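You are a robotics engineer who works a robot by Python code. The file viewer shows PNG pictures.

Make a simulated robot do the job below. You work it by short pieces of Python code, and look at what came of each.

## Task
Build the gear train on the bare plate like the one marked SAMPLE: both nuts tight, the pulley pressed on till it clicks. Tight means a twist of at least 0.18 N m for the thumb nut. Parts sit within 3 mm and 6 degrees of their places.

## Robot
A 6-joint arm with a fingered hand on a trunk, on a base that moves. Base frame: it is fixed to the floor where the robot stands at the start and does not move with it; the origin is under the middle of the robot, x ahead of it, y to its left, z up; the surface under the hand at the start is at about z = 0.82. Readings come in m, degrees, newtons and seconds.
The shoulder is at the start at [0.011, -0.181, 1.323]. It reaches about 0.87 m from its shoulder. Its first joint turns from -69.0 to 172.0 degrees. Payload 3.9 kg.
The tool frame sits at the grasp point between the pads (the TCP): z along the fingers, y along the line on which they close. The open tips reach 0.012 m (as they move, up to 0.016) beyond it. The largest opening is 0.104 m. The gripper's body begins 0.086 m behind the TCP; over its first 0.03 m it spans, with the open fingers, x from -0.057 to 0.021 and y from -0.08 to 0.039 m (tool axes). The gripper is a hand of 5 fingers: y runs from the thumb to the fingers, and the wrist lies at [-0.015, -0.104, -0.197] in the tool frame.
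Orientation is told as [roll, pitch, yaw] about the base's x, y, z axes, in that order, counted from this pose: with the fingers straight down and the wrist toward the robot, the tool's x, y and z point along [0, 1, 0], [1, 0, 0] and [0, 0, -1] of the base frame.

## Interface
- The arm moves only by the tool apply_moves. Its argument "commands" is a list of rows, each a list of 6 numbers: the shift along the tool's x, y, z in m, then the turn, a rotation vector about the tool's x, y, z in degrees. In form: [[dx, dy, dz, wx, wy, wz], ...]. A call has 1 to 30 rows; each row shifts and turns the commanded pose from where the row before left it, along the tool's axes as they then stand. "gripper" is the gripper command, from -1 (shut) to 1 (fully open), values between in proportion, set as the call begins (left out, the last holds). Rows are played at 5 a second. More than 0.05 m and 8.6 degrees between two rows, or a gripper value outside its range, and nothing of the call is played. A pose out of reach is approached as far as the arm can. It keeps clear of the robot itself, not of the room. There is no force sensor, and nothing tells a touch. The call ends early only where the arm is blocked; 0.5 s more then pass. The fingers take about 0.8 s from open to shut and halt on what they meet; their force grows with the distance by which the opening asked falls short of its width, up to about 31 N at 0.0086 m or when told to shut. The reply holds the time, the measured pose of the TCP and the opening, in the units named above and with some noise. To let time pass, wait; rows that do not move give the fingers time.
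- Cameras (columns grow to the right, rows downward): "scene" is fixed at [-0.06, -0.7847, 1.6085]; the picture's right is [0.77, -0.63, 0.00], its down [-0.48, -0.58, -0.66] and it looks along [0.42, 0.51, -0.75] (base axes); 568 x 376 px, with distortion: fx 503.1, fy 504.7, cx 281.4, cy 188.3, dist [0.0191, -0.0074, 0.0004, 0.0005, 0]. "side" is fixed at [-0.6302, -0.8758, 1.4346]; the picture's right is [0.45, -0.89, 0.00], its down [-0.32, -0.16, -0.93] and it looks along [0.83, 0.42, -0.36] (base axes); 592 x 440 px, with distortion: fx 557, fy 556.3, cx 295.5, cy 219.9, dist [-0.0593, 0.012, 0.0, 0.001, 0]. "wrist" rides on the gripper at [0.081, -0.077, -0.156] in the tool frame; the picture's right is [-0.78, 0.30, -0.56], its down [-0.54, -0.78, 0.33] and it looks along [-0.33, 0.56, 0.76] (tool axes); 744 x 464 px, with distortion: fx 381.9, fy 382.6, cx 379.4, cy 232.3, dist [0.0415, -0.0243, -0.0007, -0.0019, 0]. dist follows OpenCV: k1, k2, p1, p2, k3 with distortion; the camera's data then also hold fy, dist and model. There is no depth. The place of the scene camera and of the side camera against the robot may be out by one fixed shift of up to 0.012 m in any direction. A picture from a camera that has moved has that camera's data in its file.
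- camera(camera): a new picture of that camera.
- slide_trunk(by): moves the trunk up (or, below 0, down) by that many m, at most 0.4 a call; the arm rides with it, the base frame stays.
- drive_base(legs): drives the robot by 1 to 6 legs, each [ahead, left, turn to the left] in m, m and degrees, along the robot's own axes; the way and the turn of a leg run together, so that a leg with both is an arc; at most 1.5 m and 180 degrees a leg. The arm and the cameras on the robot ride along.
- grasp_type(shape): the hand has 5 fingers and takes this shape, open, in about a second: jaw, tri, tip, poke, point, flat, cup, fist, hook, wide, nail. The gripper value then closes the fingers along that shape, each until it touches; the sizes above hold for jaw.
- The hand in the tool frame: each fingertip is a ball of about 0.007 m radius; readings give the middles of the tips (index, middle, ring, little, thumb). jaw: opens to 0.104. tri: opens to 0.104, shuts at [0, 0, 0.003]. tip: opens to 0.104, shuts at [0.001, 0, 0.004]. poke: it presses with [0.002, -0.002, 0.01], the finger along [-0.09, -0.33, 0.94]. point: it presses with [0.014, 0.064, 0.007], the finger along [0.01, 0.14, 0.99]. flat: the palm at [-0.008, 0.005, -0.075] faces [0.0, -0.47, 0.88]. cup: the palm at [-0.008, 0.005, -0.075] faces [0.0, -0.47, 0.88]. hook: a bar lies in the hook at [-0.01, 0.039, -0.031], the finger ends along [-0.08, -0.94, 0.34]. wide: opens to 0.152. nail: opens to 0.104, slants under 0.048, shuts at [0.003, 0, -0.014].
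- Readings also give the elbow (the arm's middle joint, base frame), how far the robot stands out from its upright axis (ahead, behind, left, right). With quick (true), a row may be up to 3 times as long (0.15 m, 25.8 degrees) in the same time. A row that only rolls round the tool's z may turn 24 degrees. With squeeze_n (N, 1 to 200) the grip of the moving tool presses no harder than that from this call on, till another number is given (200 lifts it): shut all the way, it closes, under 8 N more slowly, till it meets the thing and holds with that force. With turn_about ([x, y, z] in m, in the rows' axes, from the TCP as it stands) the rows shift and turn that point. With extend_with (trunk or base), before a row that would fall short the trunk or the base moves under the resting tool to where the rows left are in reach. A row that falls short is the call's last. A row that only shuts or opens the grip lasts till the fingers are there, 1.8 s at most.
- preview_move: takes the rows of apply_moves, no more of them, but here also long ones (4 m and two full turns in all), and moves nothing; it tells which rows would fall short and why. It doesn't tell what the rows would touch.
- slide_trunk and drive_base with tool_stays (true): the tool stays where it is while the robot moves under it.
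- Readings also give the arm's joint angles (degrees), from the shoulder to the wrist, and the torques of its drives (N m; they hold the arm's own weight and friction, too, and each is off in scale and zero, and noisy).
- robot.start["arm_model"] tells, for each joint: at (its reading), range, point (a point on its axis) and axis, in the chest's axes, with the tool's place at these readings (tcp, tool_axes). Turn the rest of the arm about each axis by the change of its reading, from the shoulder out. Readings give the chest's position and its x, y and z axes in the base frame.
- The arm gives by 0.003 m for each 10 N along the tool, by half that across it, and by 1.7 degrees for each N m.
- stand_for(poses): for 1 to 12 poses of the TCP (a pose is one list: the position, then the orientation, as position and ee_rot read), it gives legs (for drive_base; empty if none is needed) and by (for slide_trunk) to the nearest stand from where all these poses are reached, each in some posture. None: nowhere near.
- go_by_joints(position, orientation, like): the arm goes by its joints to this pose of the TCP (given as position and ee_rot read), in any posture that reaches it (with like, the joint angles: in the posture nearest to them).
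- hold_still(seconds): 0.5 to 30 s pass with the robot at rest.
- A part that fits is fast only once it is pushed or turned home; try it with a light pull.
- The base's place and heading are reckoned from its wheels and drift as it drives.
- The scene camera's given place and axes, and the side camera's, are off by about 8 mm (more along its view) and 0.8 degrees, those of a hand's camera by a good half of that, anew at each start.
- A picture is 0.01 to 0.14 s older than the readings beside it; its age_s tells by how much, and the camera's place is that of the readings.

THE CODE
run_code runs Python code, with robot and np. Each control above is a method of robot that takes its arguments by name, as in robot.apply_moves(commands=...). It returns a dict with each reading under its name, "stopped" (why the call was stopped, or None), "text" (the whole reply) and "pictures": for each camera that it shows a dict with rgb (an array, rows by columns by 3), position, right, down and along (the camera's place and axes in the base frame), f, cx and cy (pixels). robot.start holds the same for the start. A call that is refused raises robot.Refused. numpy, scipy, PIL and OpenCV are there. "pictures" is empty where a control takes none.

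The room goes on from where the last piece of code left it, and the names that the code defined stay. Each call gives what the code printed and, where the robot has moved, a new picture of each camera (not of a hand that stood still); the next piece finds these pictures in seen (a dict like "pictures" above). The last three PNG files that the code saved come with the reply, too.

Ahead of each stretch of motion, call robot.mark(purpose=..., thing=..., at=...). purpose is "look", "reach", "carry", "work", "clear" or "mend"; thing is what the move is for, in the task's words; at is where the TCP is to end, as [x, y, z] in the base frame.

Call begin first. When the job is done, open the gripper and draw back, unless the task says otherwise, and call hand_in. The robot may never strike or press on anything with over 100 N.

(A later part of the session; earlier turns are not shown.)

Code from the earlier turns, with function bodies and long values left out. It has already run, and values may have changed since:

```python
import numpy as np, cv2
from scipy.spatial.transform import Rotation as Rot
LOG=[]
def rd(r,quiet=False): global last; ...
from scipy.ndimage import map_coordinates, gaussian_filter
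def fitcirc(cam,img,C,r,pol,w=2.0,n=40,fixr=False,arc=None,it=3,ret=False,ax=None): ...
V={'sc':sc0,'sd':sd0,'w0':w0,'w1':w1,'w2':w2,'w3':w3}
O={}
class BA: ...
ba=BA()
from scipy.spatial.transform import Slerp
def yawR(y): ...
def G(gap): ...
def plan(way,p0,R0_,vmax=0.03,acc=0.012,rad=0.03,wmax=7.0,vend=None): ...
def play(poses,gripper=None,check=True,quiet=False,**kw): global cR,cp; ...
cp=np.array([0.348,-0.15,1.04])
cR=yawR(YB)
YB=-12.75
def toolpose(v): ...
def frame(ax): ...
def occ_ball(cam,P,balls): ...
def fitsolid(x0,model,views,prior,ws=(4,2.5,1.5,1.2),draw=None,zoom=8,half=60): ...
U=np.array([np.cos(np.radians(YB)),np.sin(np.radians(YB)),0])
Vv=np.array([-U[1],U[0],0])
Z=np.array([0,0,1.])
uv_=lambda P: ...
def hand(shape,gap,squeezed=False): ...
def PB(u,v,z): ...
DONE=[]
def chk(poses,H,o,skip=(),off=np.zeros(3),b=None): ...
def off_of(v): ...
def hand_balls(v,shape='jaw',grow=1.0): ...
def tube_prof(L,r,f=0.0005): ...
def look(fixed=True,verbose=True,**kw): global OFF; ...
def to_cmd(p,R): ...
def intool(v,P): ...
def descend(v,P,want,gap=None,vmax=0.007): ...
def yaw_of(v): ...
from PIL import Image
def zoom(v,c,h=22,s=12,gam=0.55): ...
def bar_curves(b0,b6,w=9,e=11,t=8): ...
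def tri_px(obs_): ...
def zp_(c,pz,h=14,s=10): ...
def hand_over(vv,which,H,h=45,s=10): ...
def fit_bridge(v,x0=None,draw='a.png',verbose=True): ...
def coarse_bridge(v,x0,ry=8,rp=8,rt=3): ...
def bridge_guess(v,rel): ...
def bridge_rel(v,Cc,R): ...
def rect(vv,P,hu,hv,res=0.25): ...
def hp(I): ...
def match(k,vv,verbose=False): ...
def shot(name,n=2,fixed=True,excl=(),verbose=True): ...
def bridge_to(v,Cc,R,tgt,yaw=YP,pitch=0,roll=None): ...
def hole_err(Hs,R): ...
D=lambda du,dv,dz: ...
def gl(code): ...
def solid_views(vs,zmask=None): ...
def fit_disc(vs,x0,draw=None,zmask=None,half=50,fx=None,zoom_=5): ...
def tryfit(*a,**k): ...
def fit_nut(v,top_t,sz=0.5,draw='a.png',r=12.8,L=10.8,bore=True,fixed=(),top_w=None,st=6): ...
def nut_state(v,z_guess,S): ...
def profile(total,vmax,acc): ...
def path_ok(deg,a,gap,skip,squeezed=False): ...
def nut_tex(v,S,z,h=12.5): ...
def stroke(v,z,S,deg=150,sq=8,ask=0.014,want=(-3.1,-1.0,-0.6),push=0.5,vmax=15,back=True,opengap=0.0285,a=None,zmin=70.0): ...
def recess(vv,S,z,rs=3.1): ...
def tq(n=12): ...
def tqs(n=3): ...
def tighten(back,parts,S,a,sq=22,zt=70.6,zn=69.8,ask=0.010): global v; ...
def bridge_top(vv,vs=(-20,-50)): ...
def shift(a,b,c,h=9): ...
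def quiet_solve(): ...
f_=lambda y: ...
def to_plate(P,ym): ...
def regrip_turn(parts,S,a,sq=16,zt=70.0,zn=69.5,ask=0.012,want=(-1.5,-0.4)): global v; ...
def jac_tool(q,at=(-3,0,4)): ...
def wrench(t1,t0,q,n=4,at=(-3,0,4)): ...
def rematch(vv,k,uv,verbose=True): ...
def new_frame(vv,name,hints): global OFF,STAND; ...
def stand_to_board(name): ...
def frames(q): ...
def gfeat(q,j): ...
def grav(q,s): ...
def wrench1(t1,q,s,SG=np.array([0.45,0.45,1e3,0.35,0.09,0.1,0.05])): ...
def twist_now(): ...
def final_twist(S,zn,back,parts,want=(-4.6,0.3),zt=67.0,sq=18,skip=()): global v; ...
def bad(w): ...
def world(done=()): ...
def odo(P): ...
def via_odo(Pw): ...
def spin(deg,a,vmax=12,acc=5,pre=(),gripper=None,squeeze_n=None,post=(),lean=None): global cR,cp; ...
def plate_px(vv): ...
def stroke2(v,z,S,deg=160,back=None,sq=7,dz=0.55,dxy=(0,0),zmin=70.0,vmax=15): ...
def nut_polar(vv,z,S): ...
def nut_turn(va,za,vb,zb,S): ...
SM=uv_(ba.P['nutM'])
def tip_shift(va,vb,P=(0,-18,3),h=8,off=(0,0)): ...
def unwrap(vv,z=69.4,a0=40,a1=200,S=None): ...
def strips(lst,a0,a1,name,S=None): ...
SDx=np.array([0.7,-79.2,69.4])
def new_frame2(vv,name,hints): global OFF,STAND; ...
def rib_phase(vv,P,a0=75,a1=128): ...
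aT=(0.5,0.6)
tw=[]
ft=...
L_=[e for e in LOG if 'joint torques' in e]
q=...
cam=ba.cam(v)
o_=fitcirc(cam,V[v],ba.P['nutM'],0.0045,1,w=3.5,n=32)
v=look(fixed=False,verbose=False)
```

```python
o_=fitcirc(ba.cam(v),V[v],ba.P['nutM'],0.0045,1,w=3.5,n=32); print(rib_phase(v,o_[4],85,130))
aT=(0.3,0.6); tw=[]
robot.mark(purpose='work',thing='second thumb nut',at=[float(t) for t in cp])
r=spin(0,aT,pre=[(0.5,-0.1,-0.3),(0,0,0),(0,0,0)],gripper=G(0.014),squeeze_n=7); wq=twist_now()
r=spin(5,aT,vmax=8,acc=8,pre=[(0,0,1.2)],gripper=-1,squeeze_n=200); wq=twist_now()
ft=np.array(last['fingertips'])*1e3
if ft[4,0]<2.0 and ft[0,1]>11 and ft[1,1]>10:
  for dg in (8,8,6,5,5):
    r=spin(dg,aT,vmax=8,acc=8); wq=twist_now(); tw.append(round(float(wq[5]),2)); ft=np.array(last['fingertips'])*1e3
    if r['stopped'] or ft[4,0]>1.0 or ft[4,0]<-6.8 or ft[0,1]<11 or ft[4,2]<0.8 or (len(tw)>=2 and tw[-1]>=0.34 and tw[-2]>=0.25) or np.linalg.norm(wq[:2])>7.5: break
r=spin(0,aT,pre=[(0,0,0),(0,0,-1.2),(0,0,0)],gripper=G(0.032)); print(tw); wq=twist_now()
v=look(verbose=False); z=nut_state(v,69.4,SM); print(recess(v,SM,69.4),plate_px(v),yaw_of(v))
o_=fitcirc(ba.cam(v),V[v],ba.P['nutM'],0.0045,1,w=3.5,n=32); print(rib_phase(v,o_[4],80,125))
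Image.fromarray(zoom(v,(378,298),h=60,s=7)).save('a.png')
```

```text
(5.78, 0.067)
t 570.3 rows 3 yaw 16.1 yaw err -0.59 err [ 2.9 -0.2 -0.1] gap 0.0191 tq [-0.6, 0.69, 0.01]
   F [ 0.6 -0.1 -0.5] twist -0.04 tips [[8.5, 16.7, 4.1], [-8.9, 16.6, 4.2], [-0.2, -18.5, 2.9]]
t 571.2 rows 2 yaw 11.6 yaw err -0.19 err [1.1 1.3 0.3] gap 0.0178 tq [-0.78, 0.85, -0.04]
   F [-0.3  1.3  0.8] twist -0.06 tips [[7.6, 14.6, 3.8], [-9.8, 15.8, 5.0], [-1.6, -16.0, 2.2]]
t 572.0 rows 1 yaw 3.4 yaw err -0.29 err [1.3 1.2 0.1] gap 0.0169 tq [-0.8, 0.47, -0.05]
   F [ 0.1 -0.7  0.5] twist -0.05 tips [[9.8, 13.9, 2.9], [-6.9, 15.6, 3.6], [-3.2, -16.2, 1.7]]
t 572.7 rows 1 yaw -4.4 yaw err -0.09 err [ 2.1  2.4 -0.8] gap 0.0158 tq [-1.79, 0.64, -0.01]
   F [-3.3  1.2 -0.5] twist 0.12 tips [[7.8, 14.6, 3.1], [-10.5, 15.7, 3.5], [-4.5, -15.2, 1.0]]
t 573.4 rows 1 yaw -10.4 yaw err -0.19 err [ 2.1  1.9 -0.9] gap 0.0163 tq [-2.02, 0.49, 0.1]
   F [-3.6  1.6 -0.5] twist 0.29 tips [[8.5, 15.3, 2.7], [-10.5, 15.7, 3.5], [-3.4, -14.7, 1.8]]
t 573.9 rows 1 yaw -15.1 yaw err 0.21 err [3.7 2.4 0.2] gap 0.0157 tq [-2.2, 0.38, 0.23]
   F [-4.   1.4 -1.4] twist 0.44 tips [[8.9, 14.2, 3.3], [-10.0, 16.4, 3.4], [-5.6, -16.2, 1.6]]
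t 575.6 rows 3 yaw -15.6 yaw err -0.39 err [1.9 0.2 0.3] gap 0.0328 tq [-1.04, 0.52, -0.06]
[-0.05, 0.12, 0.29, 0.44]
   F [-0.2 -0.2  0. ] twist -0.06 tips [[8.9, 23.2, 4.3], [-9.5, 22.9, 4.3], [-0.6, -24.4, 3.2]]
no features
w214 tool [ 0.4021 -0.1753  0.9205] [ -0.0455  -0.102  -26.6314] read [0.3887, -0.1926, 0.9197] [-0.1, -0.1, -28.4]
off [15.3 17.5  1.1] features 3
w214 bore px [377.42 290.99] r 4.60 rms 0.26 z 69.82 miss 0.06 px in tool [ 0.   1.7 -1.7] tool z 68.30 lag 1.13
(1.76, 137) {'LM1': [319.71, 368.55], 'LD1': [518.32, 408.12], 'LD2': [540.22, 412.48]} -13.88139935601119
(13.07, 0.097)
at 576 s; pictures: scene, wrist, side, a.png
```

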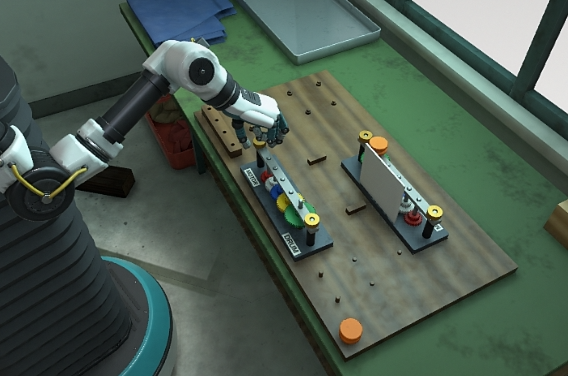

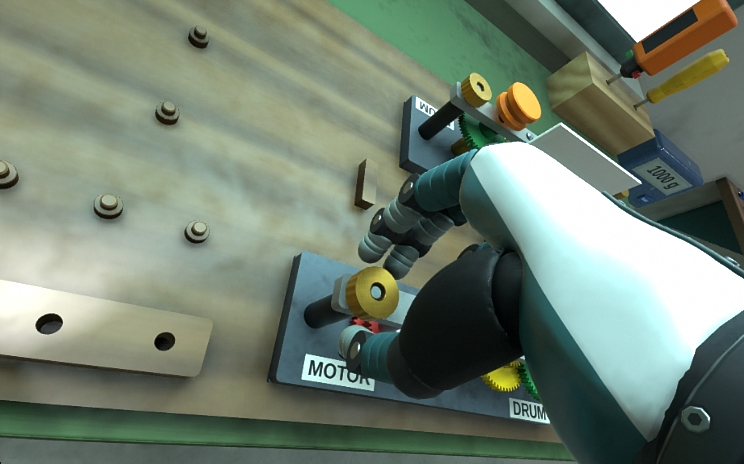

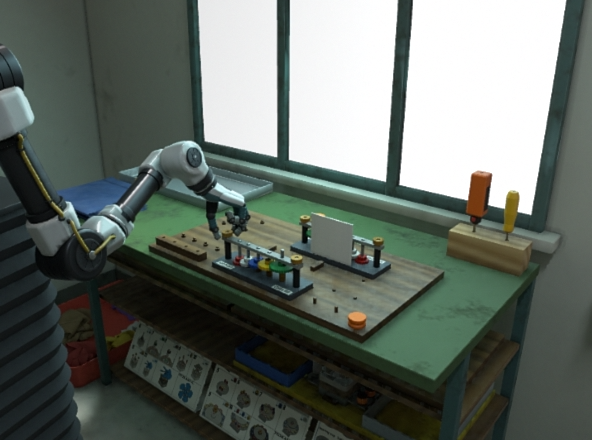

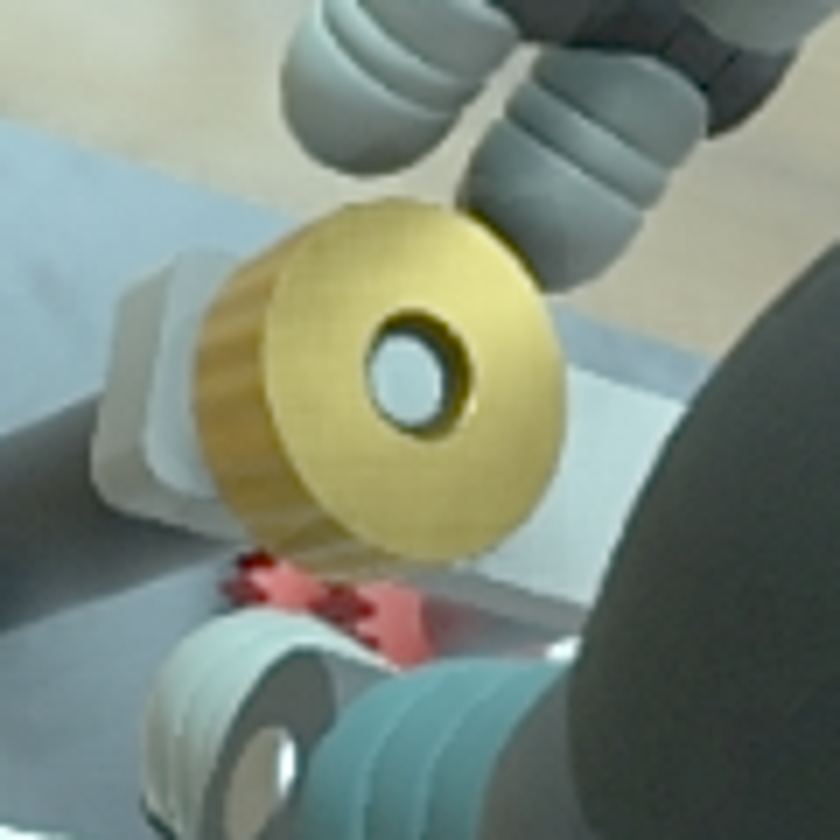

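```python
for vv in ('w199','w202','w203','w205','w207','w209','w210','w211','w212','w213','w214'):
    o_=fitcirc(ba.cam(vv),V[vv],ba.P['nutM'],0.0045,1,w=3.5,n=32); y_=yaw_of(vv); a0=85 if y_>5 else 75; print(vv,round(y_,1),rib_phase(vv,o_[4],a0,a0+45),recess(vv,SM,69.4))
strips([(vv,69.4) for vv in ('w199','w203','w207','w209','w210','w211','w212','w213','w214')],40,200,'a.png')
```

```text
w199 -22.1 (13.48, 0.105) (1.6, 99)
w202 11.5 (13.78, 0.076) (1.68, 126)
w203 -10.8 (14.38, 0.105) (1.54, 93)
w205 14.8 (14.93, 0.073) (1.72, 117)
w207 2.6 (14.25, 0.095) (1.64, 109)
w209 -20.0 (14.21, 0.1) (1.8, 75)
w210 12.1 (13.37, 0.07) (1.84, 152)
w211 12.2 (13.51, 0.069) (1.74, 159)
w212 -13.8 (6.08, 0.097) (1.84, 120)
w213 18.0 (5.81, 0.068) (1.8, 142)
w214 -13.9 (13.25, 0.103) (1.76, 137)
at 576 s; pictures: a.png
```

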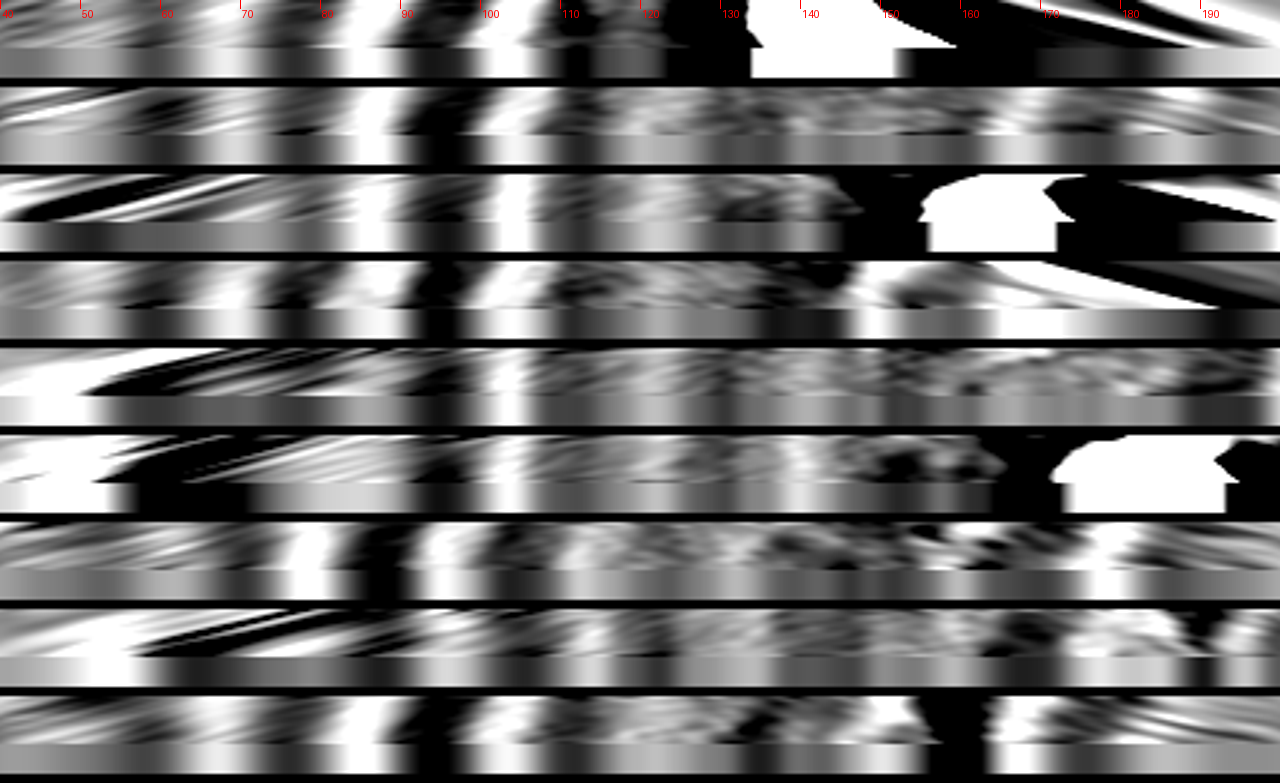

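```python
L_=[e for e in LOG if 'joint torques' in e]
for i,e in enumerate(L_):
    if 405<e['time_s']<447:
        q=np.array(e['joint angles']); dq=q-np.array(L_[i-1]['joint angles']); s=np.sign(dq); wq,sd=wrench1(e['joint torques'],q,s)
        print(e['time_s'],round(e['ee_rot'][2]-YB,1),'z',e['position'][2],e['finger_gap'],'J7 %.2f'%(np.array(e['joint torques'])-grav(q,s))[6],'w',np.round(wq[[0,1,2,5]],2),np.round(np.array(e['fingertips'])[[0,1,4]]*1e3,1).tolist())
for vv in ('w168','w169','w170','w171','w172','w173','w174','w175','w176'):
    if vv in V:
        o_=fitcirc(ba.cam(vv),V[vv],PB(*SDx),0.0045,1,w=3.5,n=32); y_=yaw_of(vv); a0=int(80+0.6*y_)
        print(vv,round(y_,1),rib_phase(vv,o_[4],a0,a0+45),recess(vv,SDx,69.4))
```

```text
406.8 -28.4 z 0.9229 0.0164 J7 0.00 w [-2.43  3.9   0.55  0.09] [[5.9, 14.9, 3.8], [-11.0, 15.1, 3.6], [-0.9, -17.4, 2.8]]
408.5 -83.2 z 0.9224 0.017 J7 0.11 w [-1.51  8.59  0.98  0.09] [[7.4, 14.8, 4.1], [-11.1, 16.9, 2.7], [-0.9, -17.4, 2.8]]
409.0 -83.2 z 0.9224 0.017 J7 0.02 w [-1.74  8.61  0.43 -0.02] [[7.4, 14.8, 4.1], [-11.1, 16.9, 2.7], [-0.9, -17.4, 2.8]]
409.5 -83.2 z 0.9224 0.0169 J7 0.07 w [-1.43  8.36  1.16  0.05] [[7.4, 14.8, 4.1], [-11.1, 16.9, 2.7], [-0.9, -17.4, 2.8]]
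410.0 -83.2 z 0.9224 0.0169 J7 0.07 w [-1.02  7.21  0.37  0.02] [[7.4, 14.8, 4.1], [-11.1, 16.9, 2.7], [-0.9, -17.4, 2.8]]
413.8 46.5 z 0.9213 0.0286 J7 -0.01 w [-0.62  0.01  1.    0.03] [[6.2, 21.8, 3.5], [-11.1, 20.6, 2.9], [-0.5, -22.9, 3.4]]
416.8 -3.2 z 0.922 0.0177 J7 0.00 w [-2.73  4.15 -1.92  0.07] [[5.0, 15.7, 3.6], [-10.8, 17.1, 3.5], [1.0, -15.8, 2.9]]
418.7 -45.6 z 0.9215 0.0176 J7 -0.01 w [-2.39  5.83 -1.21  0.03] [[4.7, 14.4, 3.4], [-10.8, 17.1, 3.5], [1.0, -15.8, 2.9]]
420.2 -85.5 z 0.9215 0.0166 J7 0.14 w [-1.58  7.02 -2.11  0.12] [[7.8, 15.3, 3.8], [-10.7, 15.6, 2.9], [1.0, -15.8, 2.9]]
423.4 44.8 z 0.9228 0.028 J7 -0.02 w [ 0.02  0.42  1.04 -0.02] [[5.4, 21.1, 4.2], [-11.5, 21.8, 3.3], [0.1, -23.3, 3.1]]
426.3 -5.4 z 0.9241 0.0146 J7 0.08 w [-2.85  4.22 -1.14  0.18] [[6.8, 14.4, 3.6], [-11.2, 15.3, 5.2], [-1.0, -17.0, 2.8]]
428.0 -55.2 z 0.9228 0.0154 J7 -0.05 w [-5.12  2.03 -2.48  0.13] [[5.2, 11.0, 2.7], [-11.6, 16.5, 3.3], [9.1, -10.4, 1.8]]
431.1 42.5 z 0.9222 0.0275 J7 0.10 w [ 0.51  0.12 -2.01  0.08] [[5.3, 21.2, 4.0], [-10.8, 20.6, 4.4], [-0.6, -24.6, 2.9]]
431.8 42.5 z 0.9222 0.028 J7 0.02 w [0.23 0.33 0.28 0.01] [[5.3, 21.2, 4.0], [-10.8, 20.6, 4.4], [-0.4, -20.7, 2.8]]
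434.5 3.1 z 0.9196 0.0162 J7 0.08 w [-6.02  5.96  2.04  0.34] [[6.9, 12.7, 2.7], [-11.9, 15.9, 4.1], [-7.6, -17.3, 1.4]]
435.0 2.9 z 0.9204 0.0162 J7 -0.17 w [-5.86 -2.4  -2.56  0.07] [[5.6, 10.3, 2.1], [-10.7, 14.8, 2.9], [11.9, -1.2, -2.6]]
435.6 2.7 z 0.9219 0.0111 J7 -0.27 w [-6.79 -5.1  -0.63  0.03] [[5.9, 9.8, 3.6], [-11.0, 14.5, 3.9], [11.0, 0.8, -2.0]]
436.1 2.7 z 0.9245 0.0078 J7 -0.31 w [-6.42 -5.13  2.5  -0.  ] [[6.1, 10.1, 4.2], [-11.2, 12.9, 4.1], [10.1, -1.2, -0.7]]
437.4 2.6 z 0.9227 0.0304 J7 -0.07 w [-0.02  2.39  2.43 -0.1 ] [[6.2, 20.6, 4.1], [-11.0, 21.3, 2.9], [-0.3, -24.4, 3.1]]
437.9 2.6 z 0.9226 0.0287 J7 -0.04 w [ 0.77  1.12 -0.33 -0.09] [[6.2, 20.6, 4.1], [-11.0, 21.3, 2.9], [-0.3, -24.4, 3.1]]
438.5 2.6 z 0.9224 0.0291 J7 0.00 w [ 0.37  2.27  0.55 -0.04] [[6.2, 20.6, 4.1], [-11.0, 21.3, 2.9], [-0.2, -23.7, 3.9]]
439.0 2.6 z 0.9219 0.0282 J7 0.08 w [0.3  4.18 1.69 0.05] [[6.2, 20.6, 4.1], [-11.0, 21.3, 2.9], [0.3, -22.4, 2.9]]
440.3 14.4 z 0.9186 0.0284 J7 0.00 w [ 0.27  0.95  1.31 -0.01] [[6.2, 20.6, 4.1], [-11.0, 21.3, 2.9], [-0.3, -22.7, 2.8]]
442.8 -1.2 z 0.9201 0.0161 J7 -0.09 w [-4.33  1.41 -0.11  0.06] [[6.5, 12.9, 2.8], [-11.2, 18.6, 4.6], [-2.3, -15.3, 1.7]]
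443.7 -9.2 z 0.9195 0.0161 J7 -0.16 w [-6.79  0.2  -1.26  0.12] [[6.2, 9.9, 2.4], [-11.2, 17.1, 4.0], [6.8, -8.5, 1.1]]
445.1 -9.6 z 0.919 0.0292 J7 0.16 w [0.66 0.24 0.24 0.17] [[6.2, 21.8, 4.1], [-11.4, 20.8, 3.6], [-0.9, -24.0, 3.3]]
446.1 2.4 z 0.9226 0.0292 J7 0.04 w [0.08 0.51 0.35 0.04] [[6.2, 21.8, 4.1], [-11.4, 20.8, 3.6], [0.5, -22.9, 3.4]]
w168 46.9 (8.15, 0.035) (2.34, 97)
w169 -2.8 (13.79, 0.104) (2.02, 67)
w170 -45.3 (8.44, 0.061) (1.76, 66)
w171 -85.1 (9.11, 0.051) (1.54, 96)
w172 45.0 (6.5, 0.053) (2.0, 109)
w173 -5.0 (4.31, 0.11) (1.44, 64)
w174 -54.8 (5.19, 0.167) (1.44, 69)
w175 44.0 (11.19, 0.037) (1.66, 116)
w176 4.6 (9.25, 0.101) (1.7, 80)
at 576 s; pictures: none, as the robot has not moved
```

```python
DONE.append('nutA'); OBS=world(DONE)
def reframe(P,a,b,vv=None):
    vv=vv or v; keep=ba.stand[vv]; ba.stand[vv]=a; ca=ba.cam(vv); ba.stand[vv]=b; cb=ba.cam(vv); ba.stand[vv]=keep
    return cb.t+cb.R@ca.R.T@(P-ca.t)
print('plate shift s9->s11 at M, D:',uv_(reframe(ba.P['nutM'],'s11','s9'))-uv_(ba.P['nutM']),uv_(reframe(PB(*SDx),'s11','s9'))-SDx)
print('plate shift s6->s11 (incl. odometry)', [k for k in ba.st])
for vv,px in (('w183',(541,439.5)),('w189',(515.5,108))):
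    print(vv,ba.stand[vv],uv_(ba.cam(vv).onz(np.array(px,float),PB(0,0,4.0)[2])))
P9=ba.cam('w183').onz(np.array([541,439.5]),PB(0,0,4.0)[2]); t=uv_(P9)
xs=fit_disc(['w183'],[t[0],t[1],4.0,18.4,17.8],draw='a.png',fx={2:(3.8,0.3),3:(18.4,0.1),4:(17.8,0.1)},half=35,zoom_=8)
P11=reframe(PB(*xs[:3]),'s9','s11'); print(uv_(P11))
print({k:np.round(np.array(a).reshape(-1,4)[:1],1).tolist() for k,a in hand('tri',45).items()})
```

```text
plate shift s9->s11 at M, D: [-5.6 -7.5  0.6] [-1.1 -7.5  0.8]
plate shift s6->s11 (incl. odometry) ['s0', 's1', 's10', 's11', 's3', 's4', 's5', 's6', 's7', 's8', 's9', '_']
w183 s9 [ -17.6 -260.6    4.2]
w189 s9 [ -17.  -255.1    4.2]
[ -16.32 -262.16    3.77   18.39   17.75] [0.06 0.15 0.1  0.03 0.03] 0.35
[ -19.  -254.3    3.3]
{'thumb': [[0.0, -29.5, 2.5, 7.7]], 'index': [[8.5, 28.5, 4.0, 6.3]], 'middle': [[-9.0, 28.5, 4.0, 6.3]], 'ring': [[-25.0, -6.8, -56.0, 6.3]], 'little': [[-37.0, -7.8, -62.0, 6.0]], 'palm': [[-46.0, -49.4, -117.6, 12.0]], 'wrist': [[-15.0, -55.0, -132.0, 36.0]], 'cam': [[81, -77, -156, 22]]}
at 576 s; pictures: a.png
```

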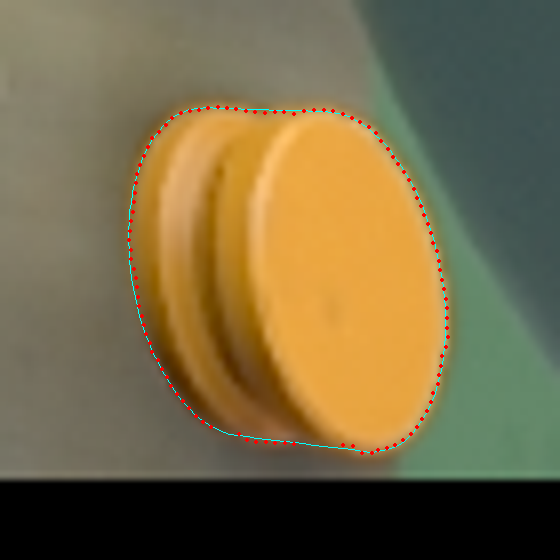

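```python
ba.P['pul2']=P11.copy(); OBS=world(DONE); OFF=off_of(v)[0]
t=uv_(P11); Rw=yawR(YB-60); pg,Rg=to_cmd(PB(t[0],t[1],3.6+17)-Rw@np.array([-0.3,0.5,0])*1e-3,Rw)
p_up=cp+0.036*Z; sl=Slerp([0,1],Rot.from_matrix([cR,Rg]))
way=[(p_up,cR),(odo(PB(-3,90,112)),sl(0.1).as_matrix()),(odo(PB(-10,-130,112)),sl(0.7).as_matrix()),(pg+0.045*Z+0.006*Vv,Rg),(pg,Rg)]
poses=plan(way,cp,cR,vmax=0.042,acc=0.008,rad=0.04)
print([tuple(np.round(uv_(p+OFF)).astype(int).tolist()) for p,R in poses])
c1,m1=chk(poses[:4],hand('tri',33),OBS,skip=('nutM','studM'),off=OFF); c2,m2=chk(poses[3:],hand('tri',52),OBS,skip=('pul',),off=OFF)
if c1>2 and c2>8 and min(m1,m2)>5:
    robot.mark(purpose='reach',thing='pulley',at=[float(x) for x in pg])
    r=play(poses,gripper=G(0.052))
    v=look()
    im=Image.fromarray(V[v]['rgb']); im.resize((im.width*2,im.height*2),Image.BICUBIC).save('a.png')
```

```text
[(-3, 137, 75), (-3, 137, 89), (-3, 126, 105), (-4, 101, 110), (-6, 70, 112), (-8, 37, 112), (-10, 4, 112), (-12, -29, 112), (-14, -62, 112), (-16, -95, 112), (-18, -128, 109), (-21, -160, 100), (-24, -192, 87), (-28, -221, 76), (-30, -242, 61), (-30, -250, 41), (-30, -252, 27), (-30, -253, 21)]
rows 4 clear (10.2, 'middle', 'bridge') at 0 ik min 18 at 0
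rows 15 clear (24.3, 'index', 'board') at 14 ik min 24 at 8
t 579.7 p [0.2719, -0.5676, 0.8743] e [-0.2, 0.1, -74.9] err mm [-1.6 -0.2  2.4] gap 0.0512 q [0.1, 52.7, 0.0, 68.7, 18.4, -61.3, 71.9] tq [5.6, 15.78, 0.29, 3.93, -1.29, 0.19, 0.05]
no features
w215 tool [ 0.2958 -0.5546  0.8723] [ -0.1817   0.1857 -73.2735] read [0.2719, -0.5676, 0.8743] [-0.2, 0.1, -74.9]
off [22.3 12.8  0.4] features 0
at 580 s; pictures: scene, wrist, side, a.png
```

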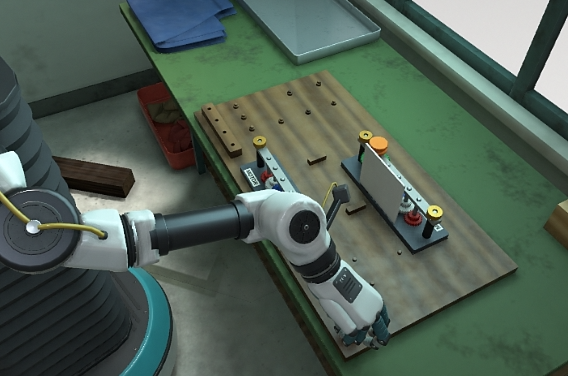

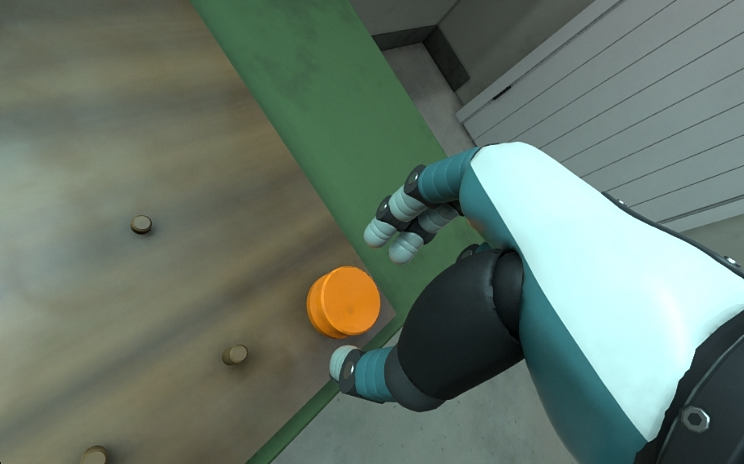

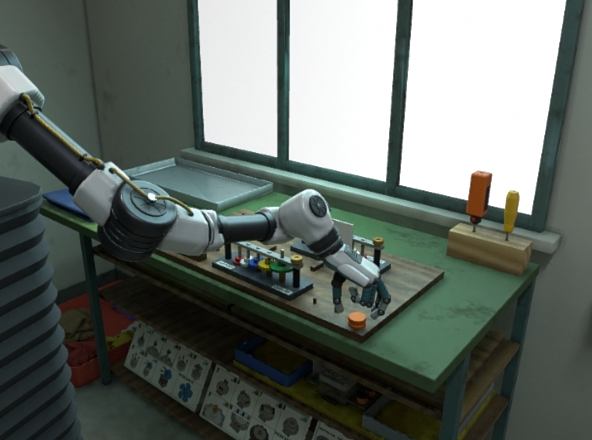

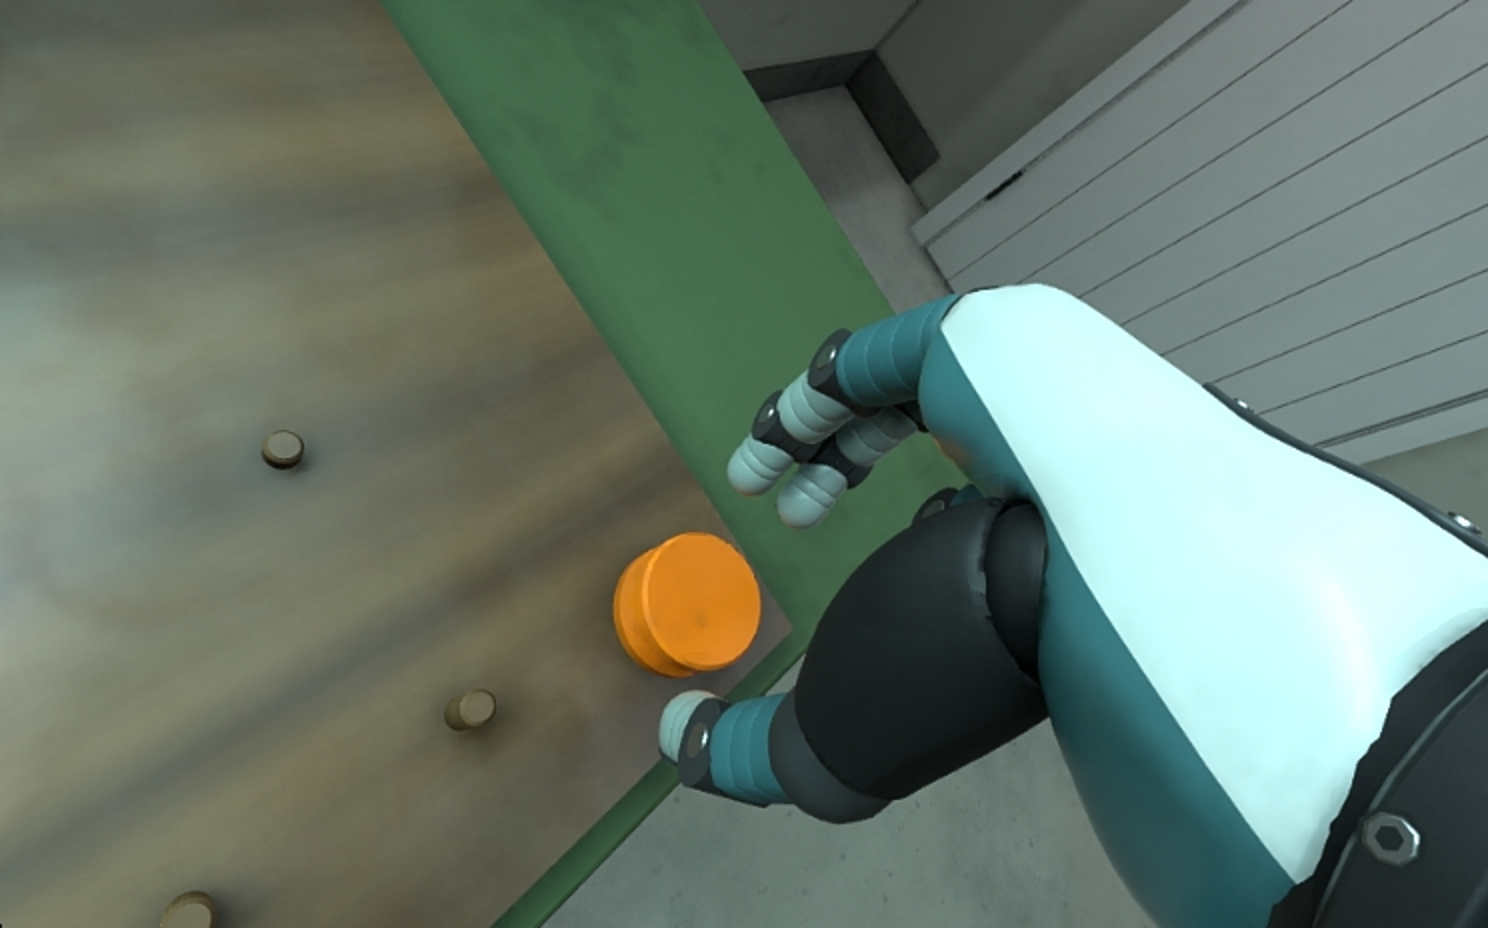

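```python
cam=ba.cam(v); t=uv_(cam.onz(np.array([351.5,301.0]),PB(0,0,3.6)[2])); print(t)
xa=fit_disc([v],[t[0],t[1],3.6,18.4,17.8],fx={3:(18.4,0.1),4:(17.8,0.03)},half=50)
xb=fit_disc([v],[t[0],t[1],3.6,18.4,17.8],draw='a.png',fx={2:(3.6,0.2)},half=48,zoom_=9)
for x_ in (xa,xb): print(intool(v,PB(*x_[:3])))
print(uv_(toolpose(v)[0]))
# side profile as seen: brightness down the wall facing the camera
C_=PB(*xb[:3]); d_=cam.t-C_; a0=np.arctan2(d_@Vv,d_@U); an=a0+np.radians(np.linspace(-25,25,21)); g=V[v]['rgb'].astype(float).mean(2)
for dd in np.arange(-1,20,1.0):
    px=cam.proj(C_-dd*1e-3*Z+xb[4]*1e-3*(np.cos(an)[:,None]*U+np.sin(an)[:,None]*Vv)); print(int(dd),int(map_coordinates(g,px[:,::-1].T,order=3).mean()),end=' | ')
Image.fromarray(zoom('w211',(500,100),h=40,s=10,gam=0.8)).save('b.png'); Image.fromarray(zoom('w214',(512,105),h=36,s=12,gam=0.8)).save('b.png')
```

```text
[ -20.6 -253.2    3.8]
[ -20.02 -255.99    0.82   18.41   17.8 ] [0.03 0.12 0.18 0.03 0.01] 0.4
[ -19.62 -254.37    3.6    18.58   17.46] [0.02 0.06 0.06 0.17 0.03] 0.39
[ 2.3  1.3 19. ]
[ 3.4  0.  16.2]
[ -22.5 -256.    20. ]
-1 141 | 0 143 | 1 137 | 2 112 | 3 106 | 4 107 | 5 106 | 6 107 | 7 110 | 8 113 | 9 114 | 10 116 | 11 118 | 12 118 | 13 121 | 14 116 | 15 96 | 16 89 | 17 94 | 18 87 | 19 66 |
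at 580 s; pictures: a.png, b.png
```

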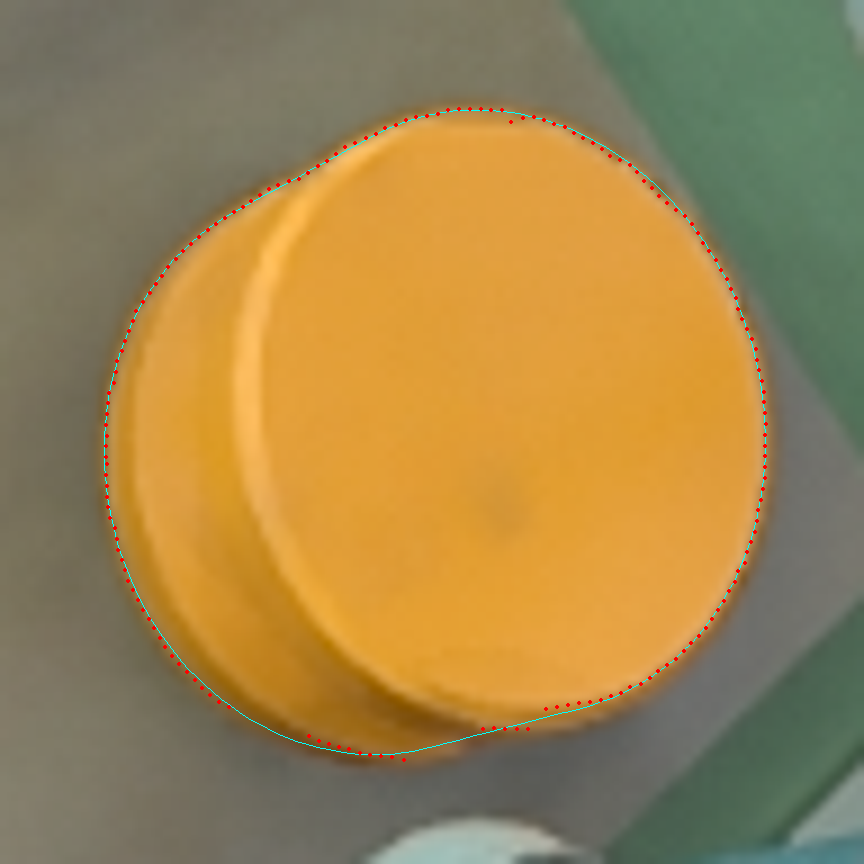

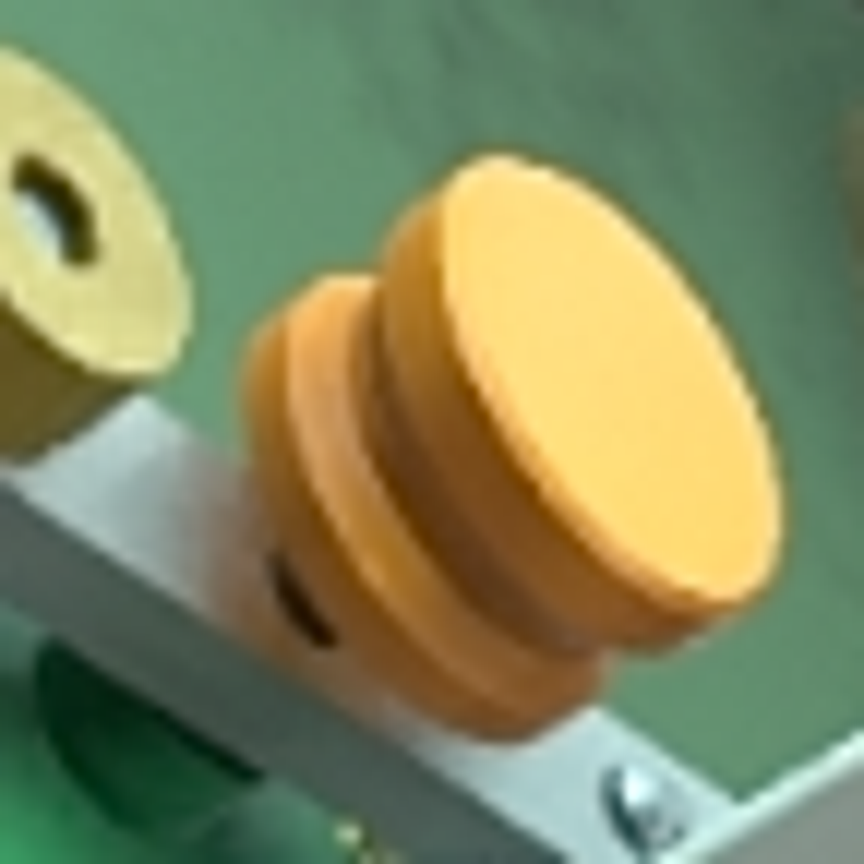

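```python
Pp=PB(xb[0],xb[1]-0.2,3.4)
robot.mark(purpose='reach',thing='pulley',at=[float(x) for x in cp-0.022*Z])
r=descend(v,Pp,(-0.2,0.5,-5.3),vmax=0.008); wq=twist_now()
v=look(fixed=False,verbose=False)
def fit_pul(v,top_t,sz=0.6,draw='a.png',r=17.46,L=18.6,st=4,shape='tri',top_w=None):
    cam=ba.cam(v); tp,tR=toolpose(v); balls=hand_balls(v,shape=shape,grow=0.8); top=tp+tR@np.array(top_t)*1e-3 if top_w is None else top_w; t=uv_(top)
    def m_(x):
        F=frame(np.tan(np.radians(x[3]))*U+np.tan(np.radians(x[4]))*Vv+Z); return PB(*x[:3])-F[:,2]*L*1e-3,F,tube_prof(L*1e-3,r*1e-3,0.0003)
    def pri(x): return np.r_[np.repeat((PB(*x[:3])-top)[2]*1e3/sz,3),x[3:]/st]
    vs=[(cam,V[v],lambda Lq,P:~occ_ball(cam,P,balls),0.25,1.0)]
    x,sd,res_=fitsolid([t[0],t[1],t[2],0,0],m_,vs,pri,ws=(3.5,2,1.3,1.2),draw=draw,zoom=8,half=54)
    C_,F,_=m_(x); T_=PB(*x[:3]); print('pulley top',np.round(x,2),'+-',np.round(sd,2),'res %.2f'%res_,'in tool',np.round(tR.T@(T_-tp)*1e3,1))
    return T_,F[:,2]
T_,ax_=fit_pul(v,(-0.2,0.5,-5.5),sz=1.0); print(uv_(toolpose(v)[0]))
```

```text
t 581.0 p [0.2761, -0.5665, 0.8513] e [-0.2, 0.1, -74.8] err mm [-0.7 -0.3  1.1] gap 0.0512 q [3.8, 48.8, 0.0, 63.2, 14.8, -58.6, 69.7] tq [6.65, 15.58, 0.29, 4.29, -1.2, 0.2, 0.04]
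   F [-0.1 -0.3 -0.7] twist 0.08 tips [[9.3, 33.0, 3.0], [-8.3, 33.1, 4.2], [0.3, -34.6, 2.2]]
no features
w216 tool [ 0.3002 -0.5533  0.8512] [ -0.1964   0.1715 -73.3258] read [0.2761, -0.5665, 0.8513] [-0.2, 0.1, -74.8]
off [23.4 12.9  1. ] features 0
pulley top [ -18.95 -254.15    5.14    0.76    0.65] +- [0.05 0.13 0.23 0.25 0.69] res 0.44 in tool [-0.5  0.  -6.3]
[ -18.6 -253.9   -1. ]
at 581 s; pictures: scene, wrist, side, a.png
```

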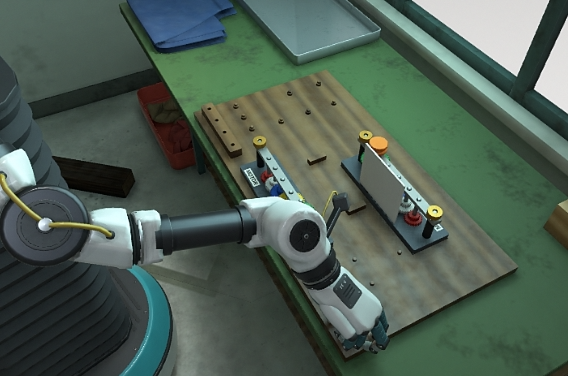

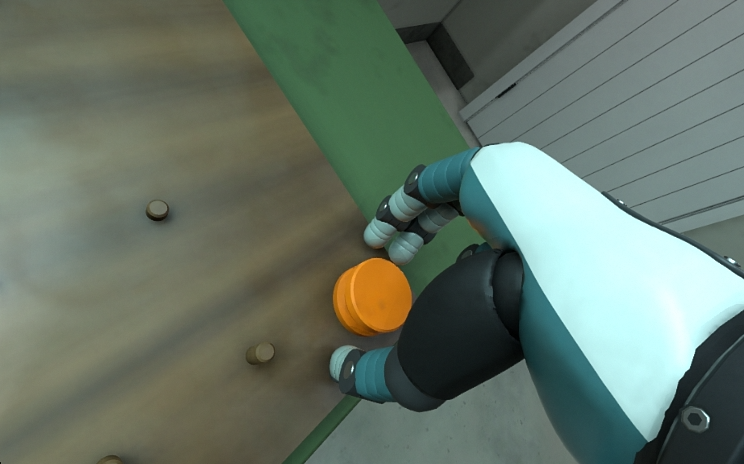

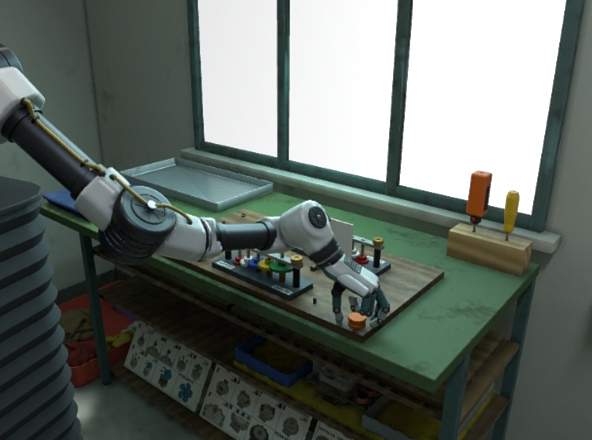

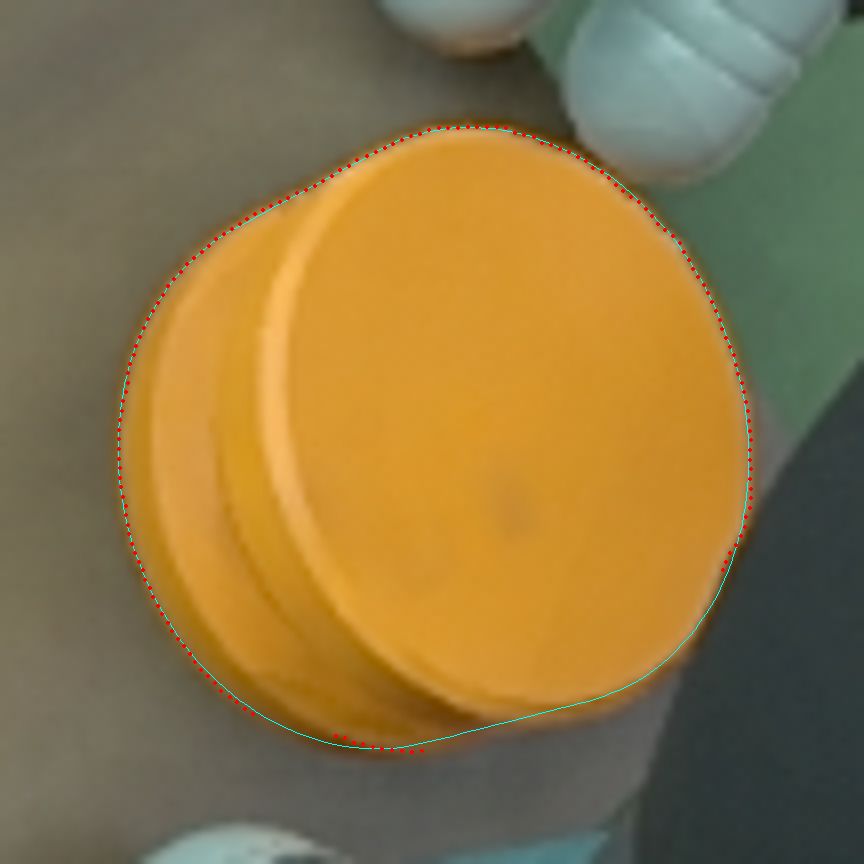

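```python
ax0=ax_.copy(); vP0=v
robot.mark(purpose='reach',thing='pulley',at=[float(x) for x in cp])
r=play([(cp,cR)]*4,gripper=G(0.022),squeeze_n=12); wq=twist_now()
v=look(fixed=False,verbose=False)
T_,ax_=fit_pul(v,(-0.4,0.3,-6.0),sz=1.0); ttP=intool(v,T_)
```

```text
t 582.5 p [0.276, -0.5663, 0.8512] e [-0.2, 0.1, -74.9] err mm [-0.8 -0.1  1. ] gap 0.0315 q [3.7, 48.8, 0.0, 63.3, 14.8, -58.6, 69.8] tq [6.76, 15.63, 0.43, 4.01, -1.13, 0.2, 0.07]
   F [0.1 0.3 0.3] twist 0.09 tips [[9.1, 20.2, 2.2], [-8.6, 22.9, 3.2], [0.1, -22.2, 2.8]]
no features
w217 tool [ 0.3    -0.5531  0.8511] [ -0.1875   0.1665 -73.3457] read [0.276, -0.5663, 0.8512] [-0.2, 0.1, -74.9]
off [23.2 13.1  0.9] features 0
pulley top [ -19.31 -254.3     6.26   -1.19   -1.76] +- [0.05 0.18 0.46 0.27 0.97] res 0.40 in tool [-0.8  0.2 -7.6]
at 583 s; pictures: scene, wrist, side, a.png
```

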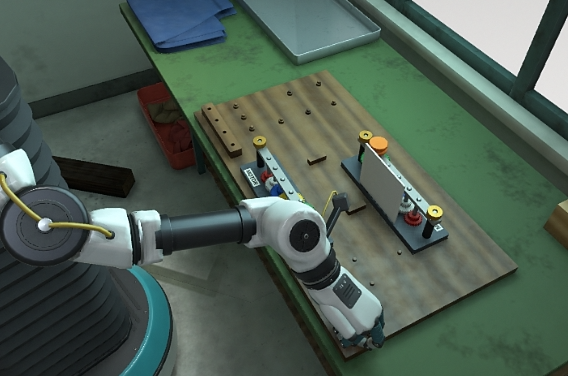

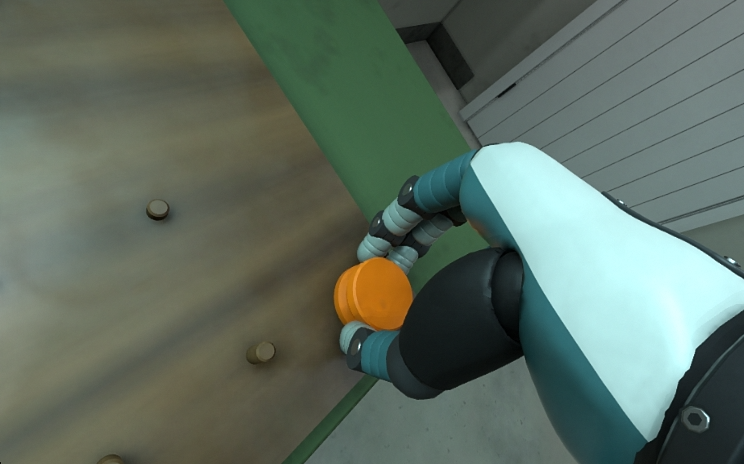

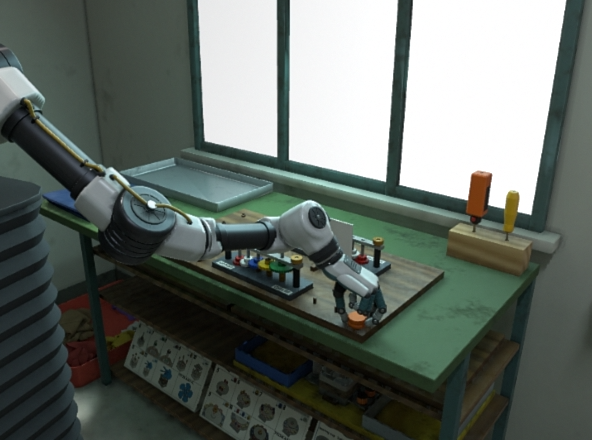

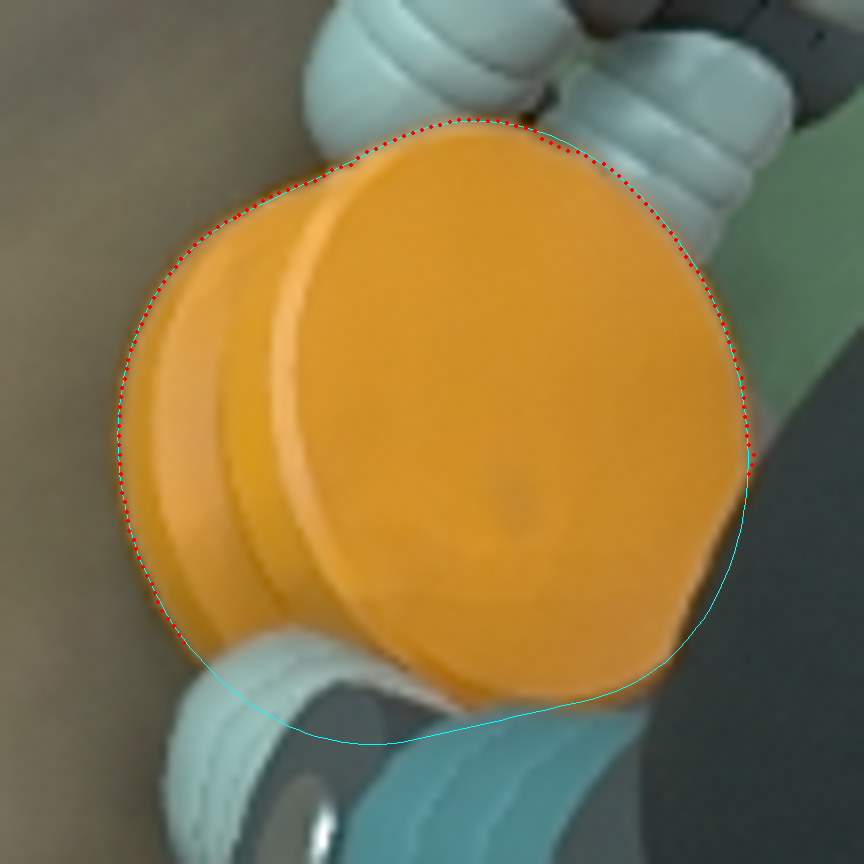

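```python
for vv in ('w172','w175','w178','w180','w181','w182'):
    if ('drum',vv) in O: print(vv,uv_(ba.cam(vv).onz(O[('drum',vv)],ba.P['drum'][2])))
DR=uv_(ba.P['drum']); print(DR)
OFF=off_of(v)[0]*np.array([1,1,0]); Rw=yawR(YB-35)
pt,Rp=to_cmd(PB(DR[0],DR[1],76+6+18.8)-Rw@np.array(ttP)*1e-3,Rw); sl=Slerp([0,1],Rot.from_matrix([cR,Rp]))
way=[(cp+0.028*Z,cR),(odo(PB(-14,-215,80)),sl(0.2).as_matrix()),(odo(PB(-6,-130,106)),sl(0.7).as_matrix()),(pt+0.009*Z-0.008*Vv,Rp),(pt,Rp)]
poses=plan(way,cp,cR,vmax=0.035,acc=0.007,rad=0.03)
print([tuple(np.round(uv_(p+OFF)).astype(int).tolist()) for p,R in poses])
Hh=hand('tri',31,True); Hh['part']=np.array([(ttP[0]+14.5*np.cos(a),ttP[1]+14.5*np.sin(a),ttP[2]+18.8-3,3) for a in np.linspace(0,6.28,40)])
c,m=chk(poses[1:],Hh,OBS,skip=('pul','board'),off=OFF)
if c>3 and m>5:
    robot.mark(purpose='carry',thing='pulley',at=[float(x) for x in pt]); r=play(poses); DONE.append('pul'); OBS=world(DONE)
    v=look(excl=('drum',)); T_,ax_=fit_pul(v,ttP,sz=0.7); print(last['fingertips'])
    print([(k,np.round(O[(k,w_)]-ba.cam(v).proj(ba.P[k]),2).tolist()) for k,w_ in O if w_==v])
    im=Image.fromarray(V[v]['rgb']); im.resize((im.width*2,im.height*2),Image.BICUBIC).save('b.png')
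```

```text
w172 [  0.4 -38.1  76.1]
w175 [  0.4 -38.2  76.1]
w178 [  0.4 -38.1  76.1]
w180 [  0.4 -38.2  76.1]
w181 [  0.4 -38.2  76.1]
w182 [  0.3 -38.2  76.1]
[  0.4 -38.1  76.1]
[(-19, -254, 4), (-19, -253, 17), (-18, -246, 35), (-15, -232, 56), (-12, -211, 78), (-9, -184, 90), (-6, -156, 98), (-2, -127, 104), (1, -97, 105), (4, -72, 104), (6, -53, 102), (7, -42, 98), (7, -38, 93)]
rows 12 clear (7.1, 'part', 'drum') at 11 ik min 27 at 5
t 585.5 p [0.3498, -0.3604, 0.945] e [0.1, 0.2, -49.7] err mm [ 0.3  1.1 -0.6] gap 0.0309 q [0.9, 41.8, 0.0, 103.9, 11.0, -81.7, 59.2] tq [7.97, 11.18, 0.06, 5.85, -1.31, 0.41, 0.0]
no features
w218 tool [ 0.3695 -0.3452  0.9447] [  0.2642   0.1708 -48.0786] read [0.3498, -0.3604, 0.945] [0.1, 0.2, -49.7]
off [20.  16.3 -0.9] features 0
pulley top [  2.87 -36.66  99.99   0.84  -2.12] +- [0.07 0.14 0.32 0.35 0.76] res 0.35 in tool [-1.   0.4 -7.7]
[[0.0088, 0.0206, 0.0037], [-0.0092, 0.0231, 0.0031], [-0.0257, -0.0038, -0.0664], [-0.0368, -0.0046, -0.0702], [-0.0007, -0.0219, 0.0018]]
[]
at 586 s; pictures: scene, wrist, side, a.png, b.png
```

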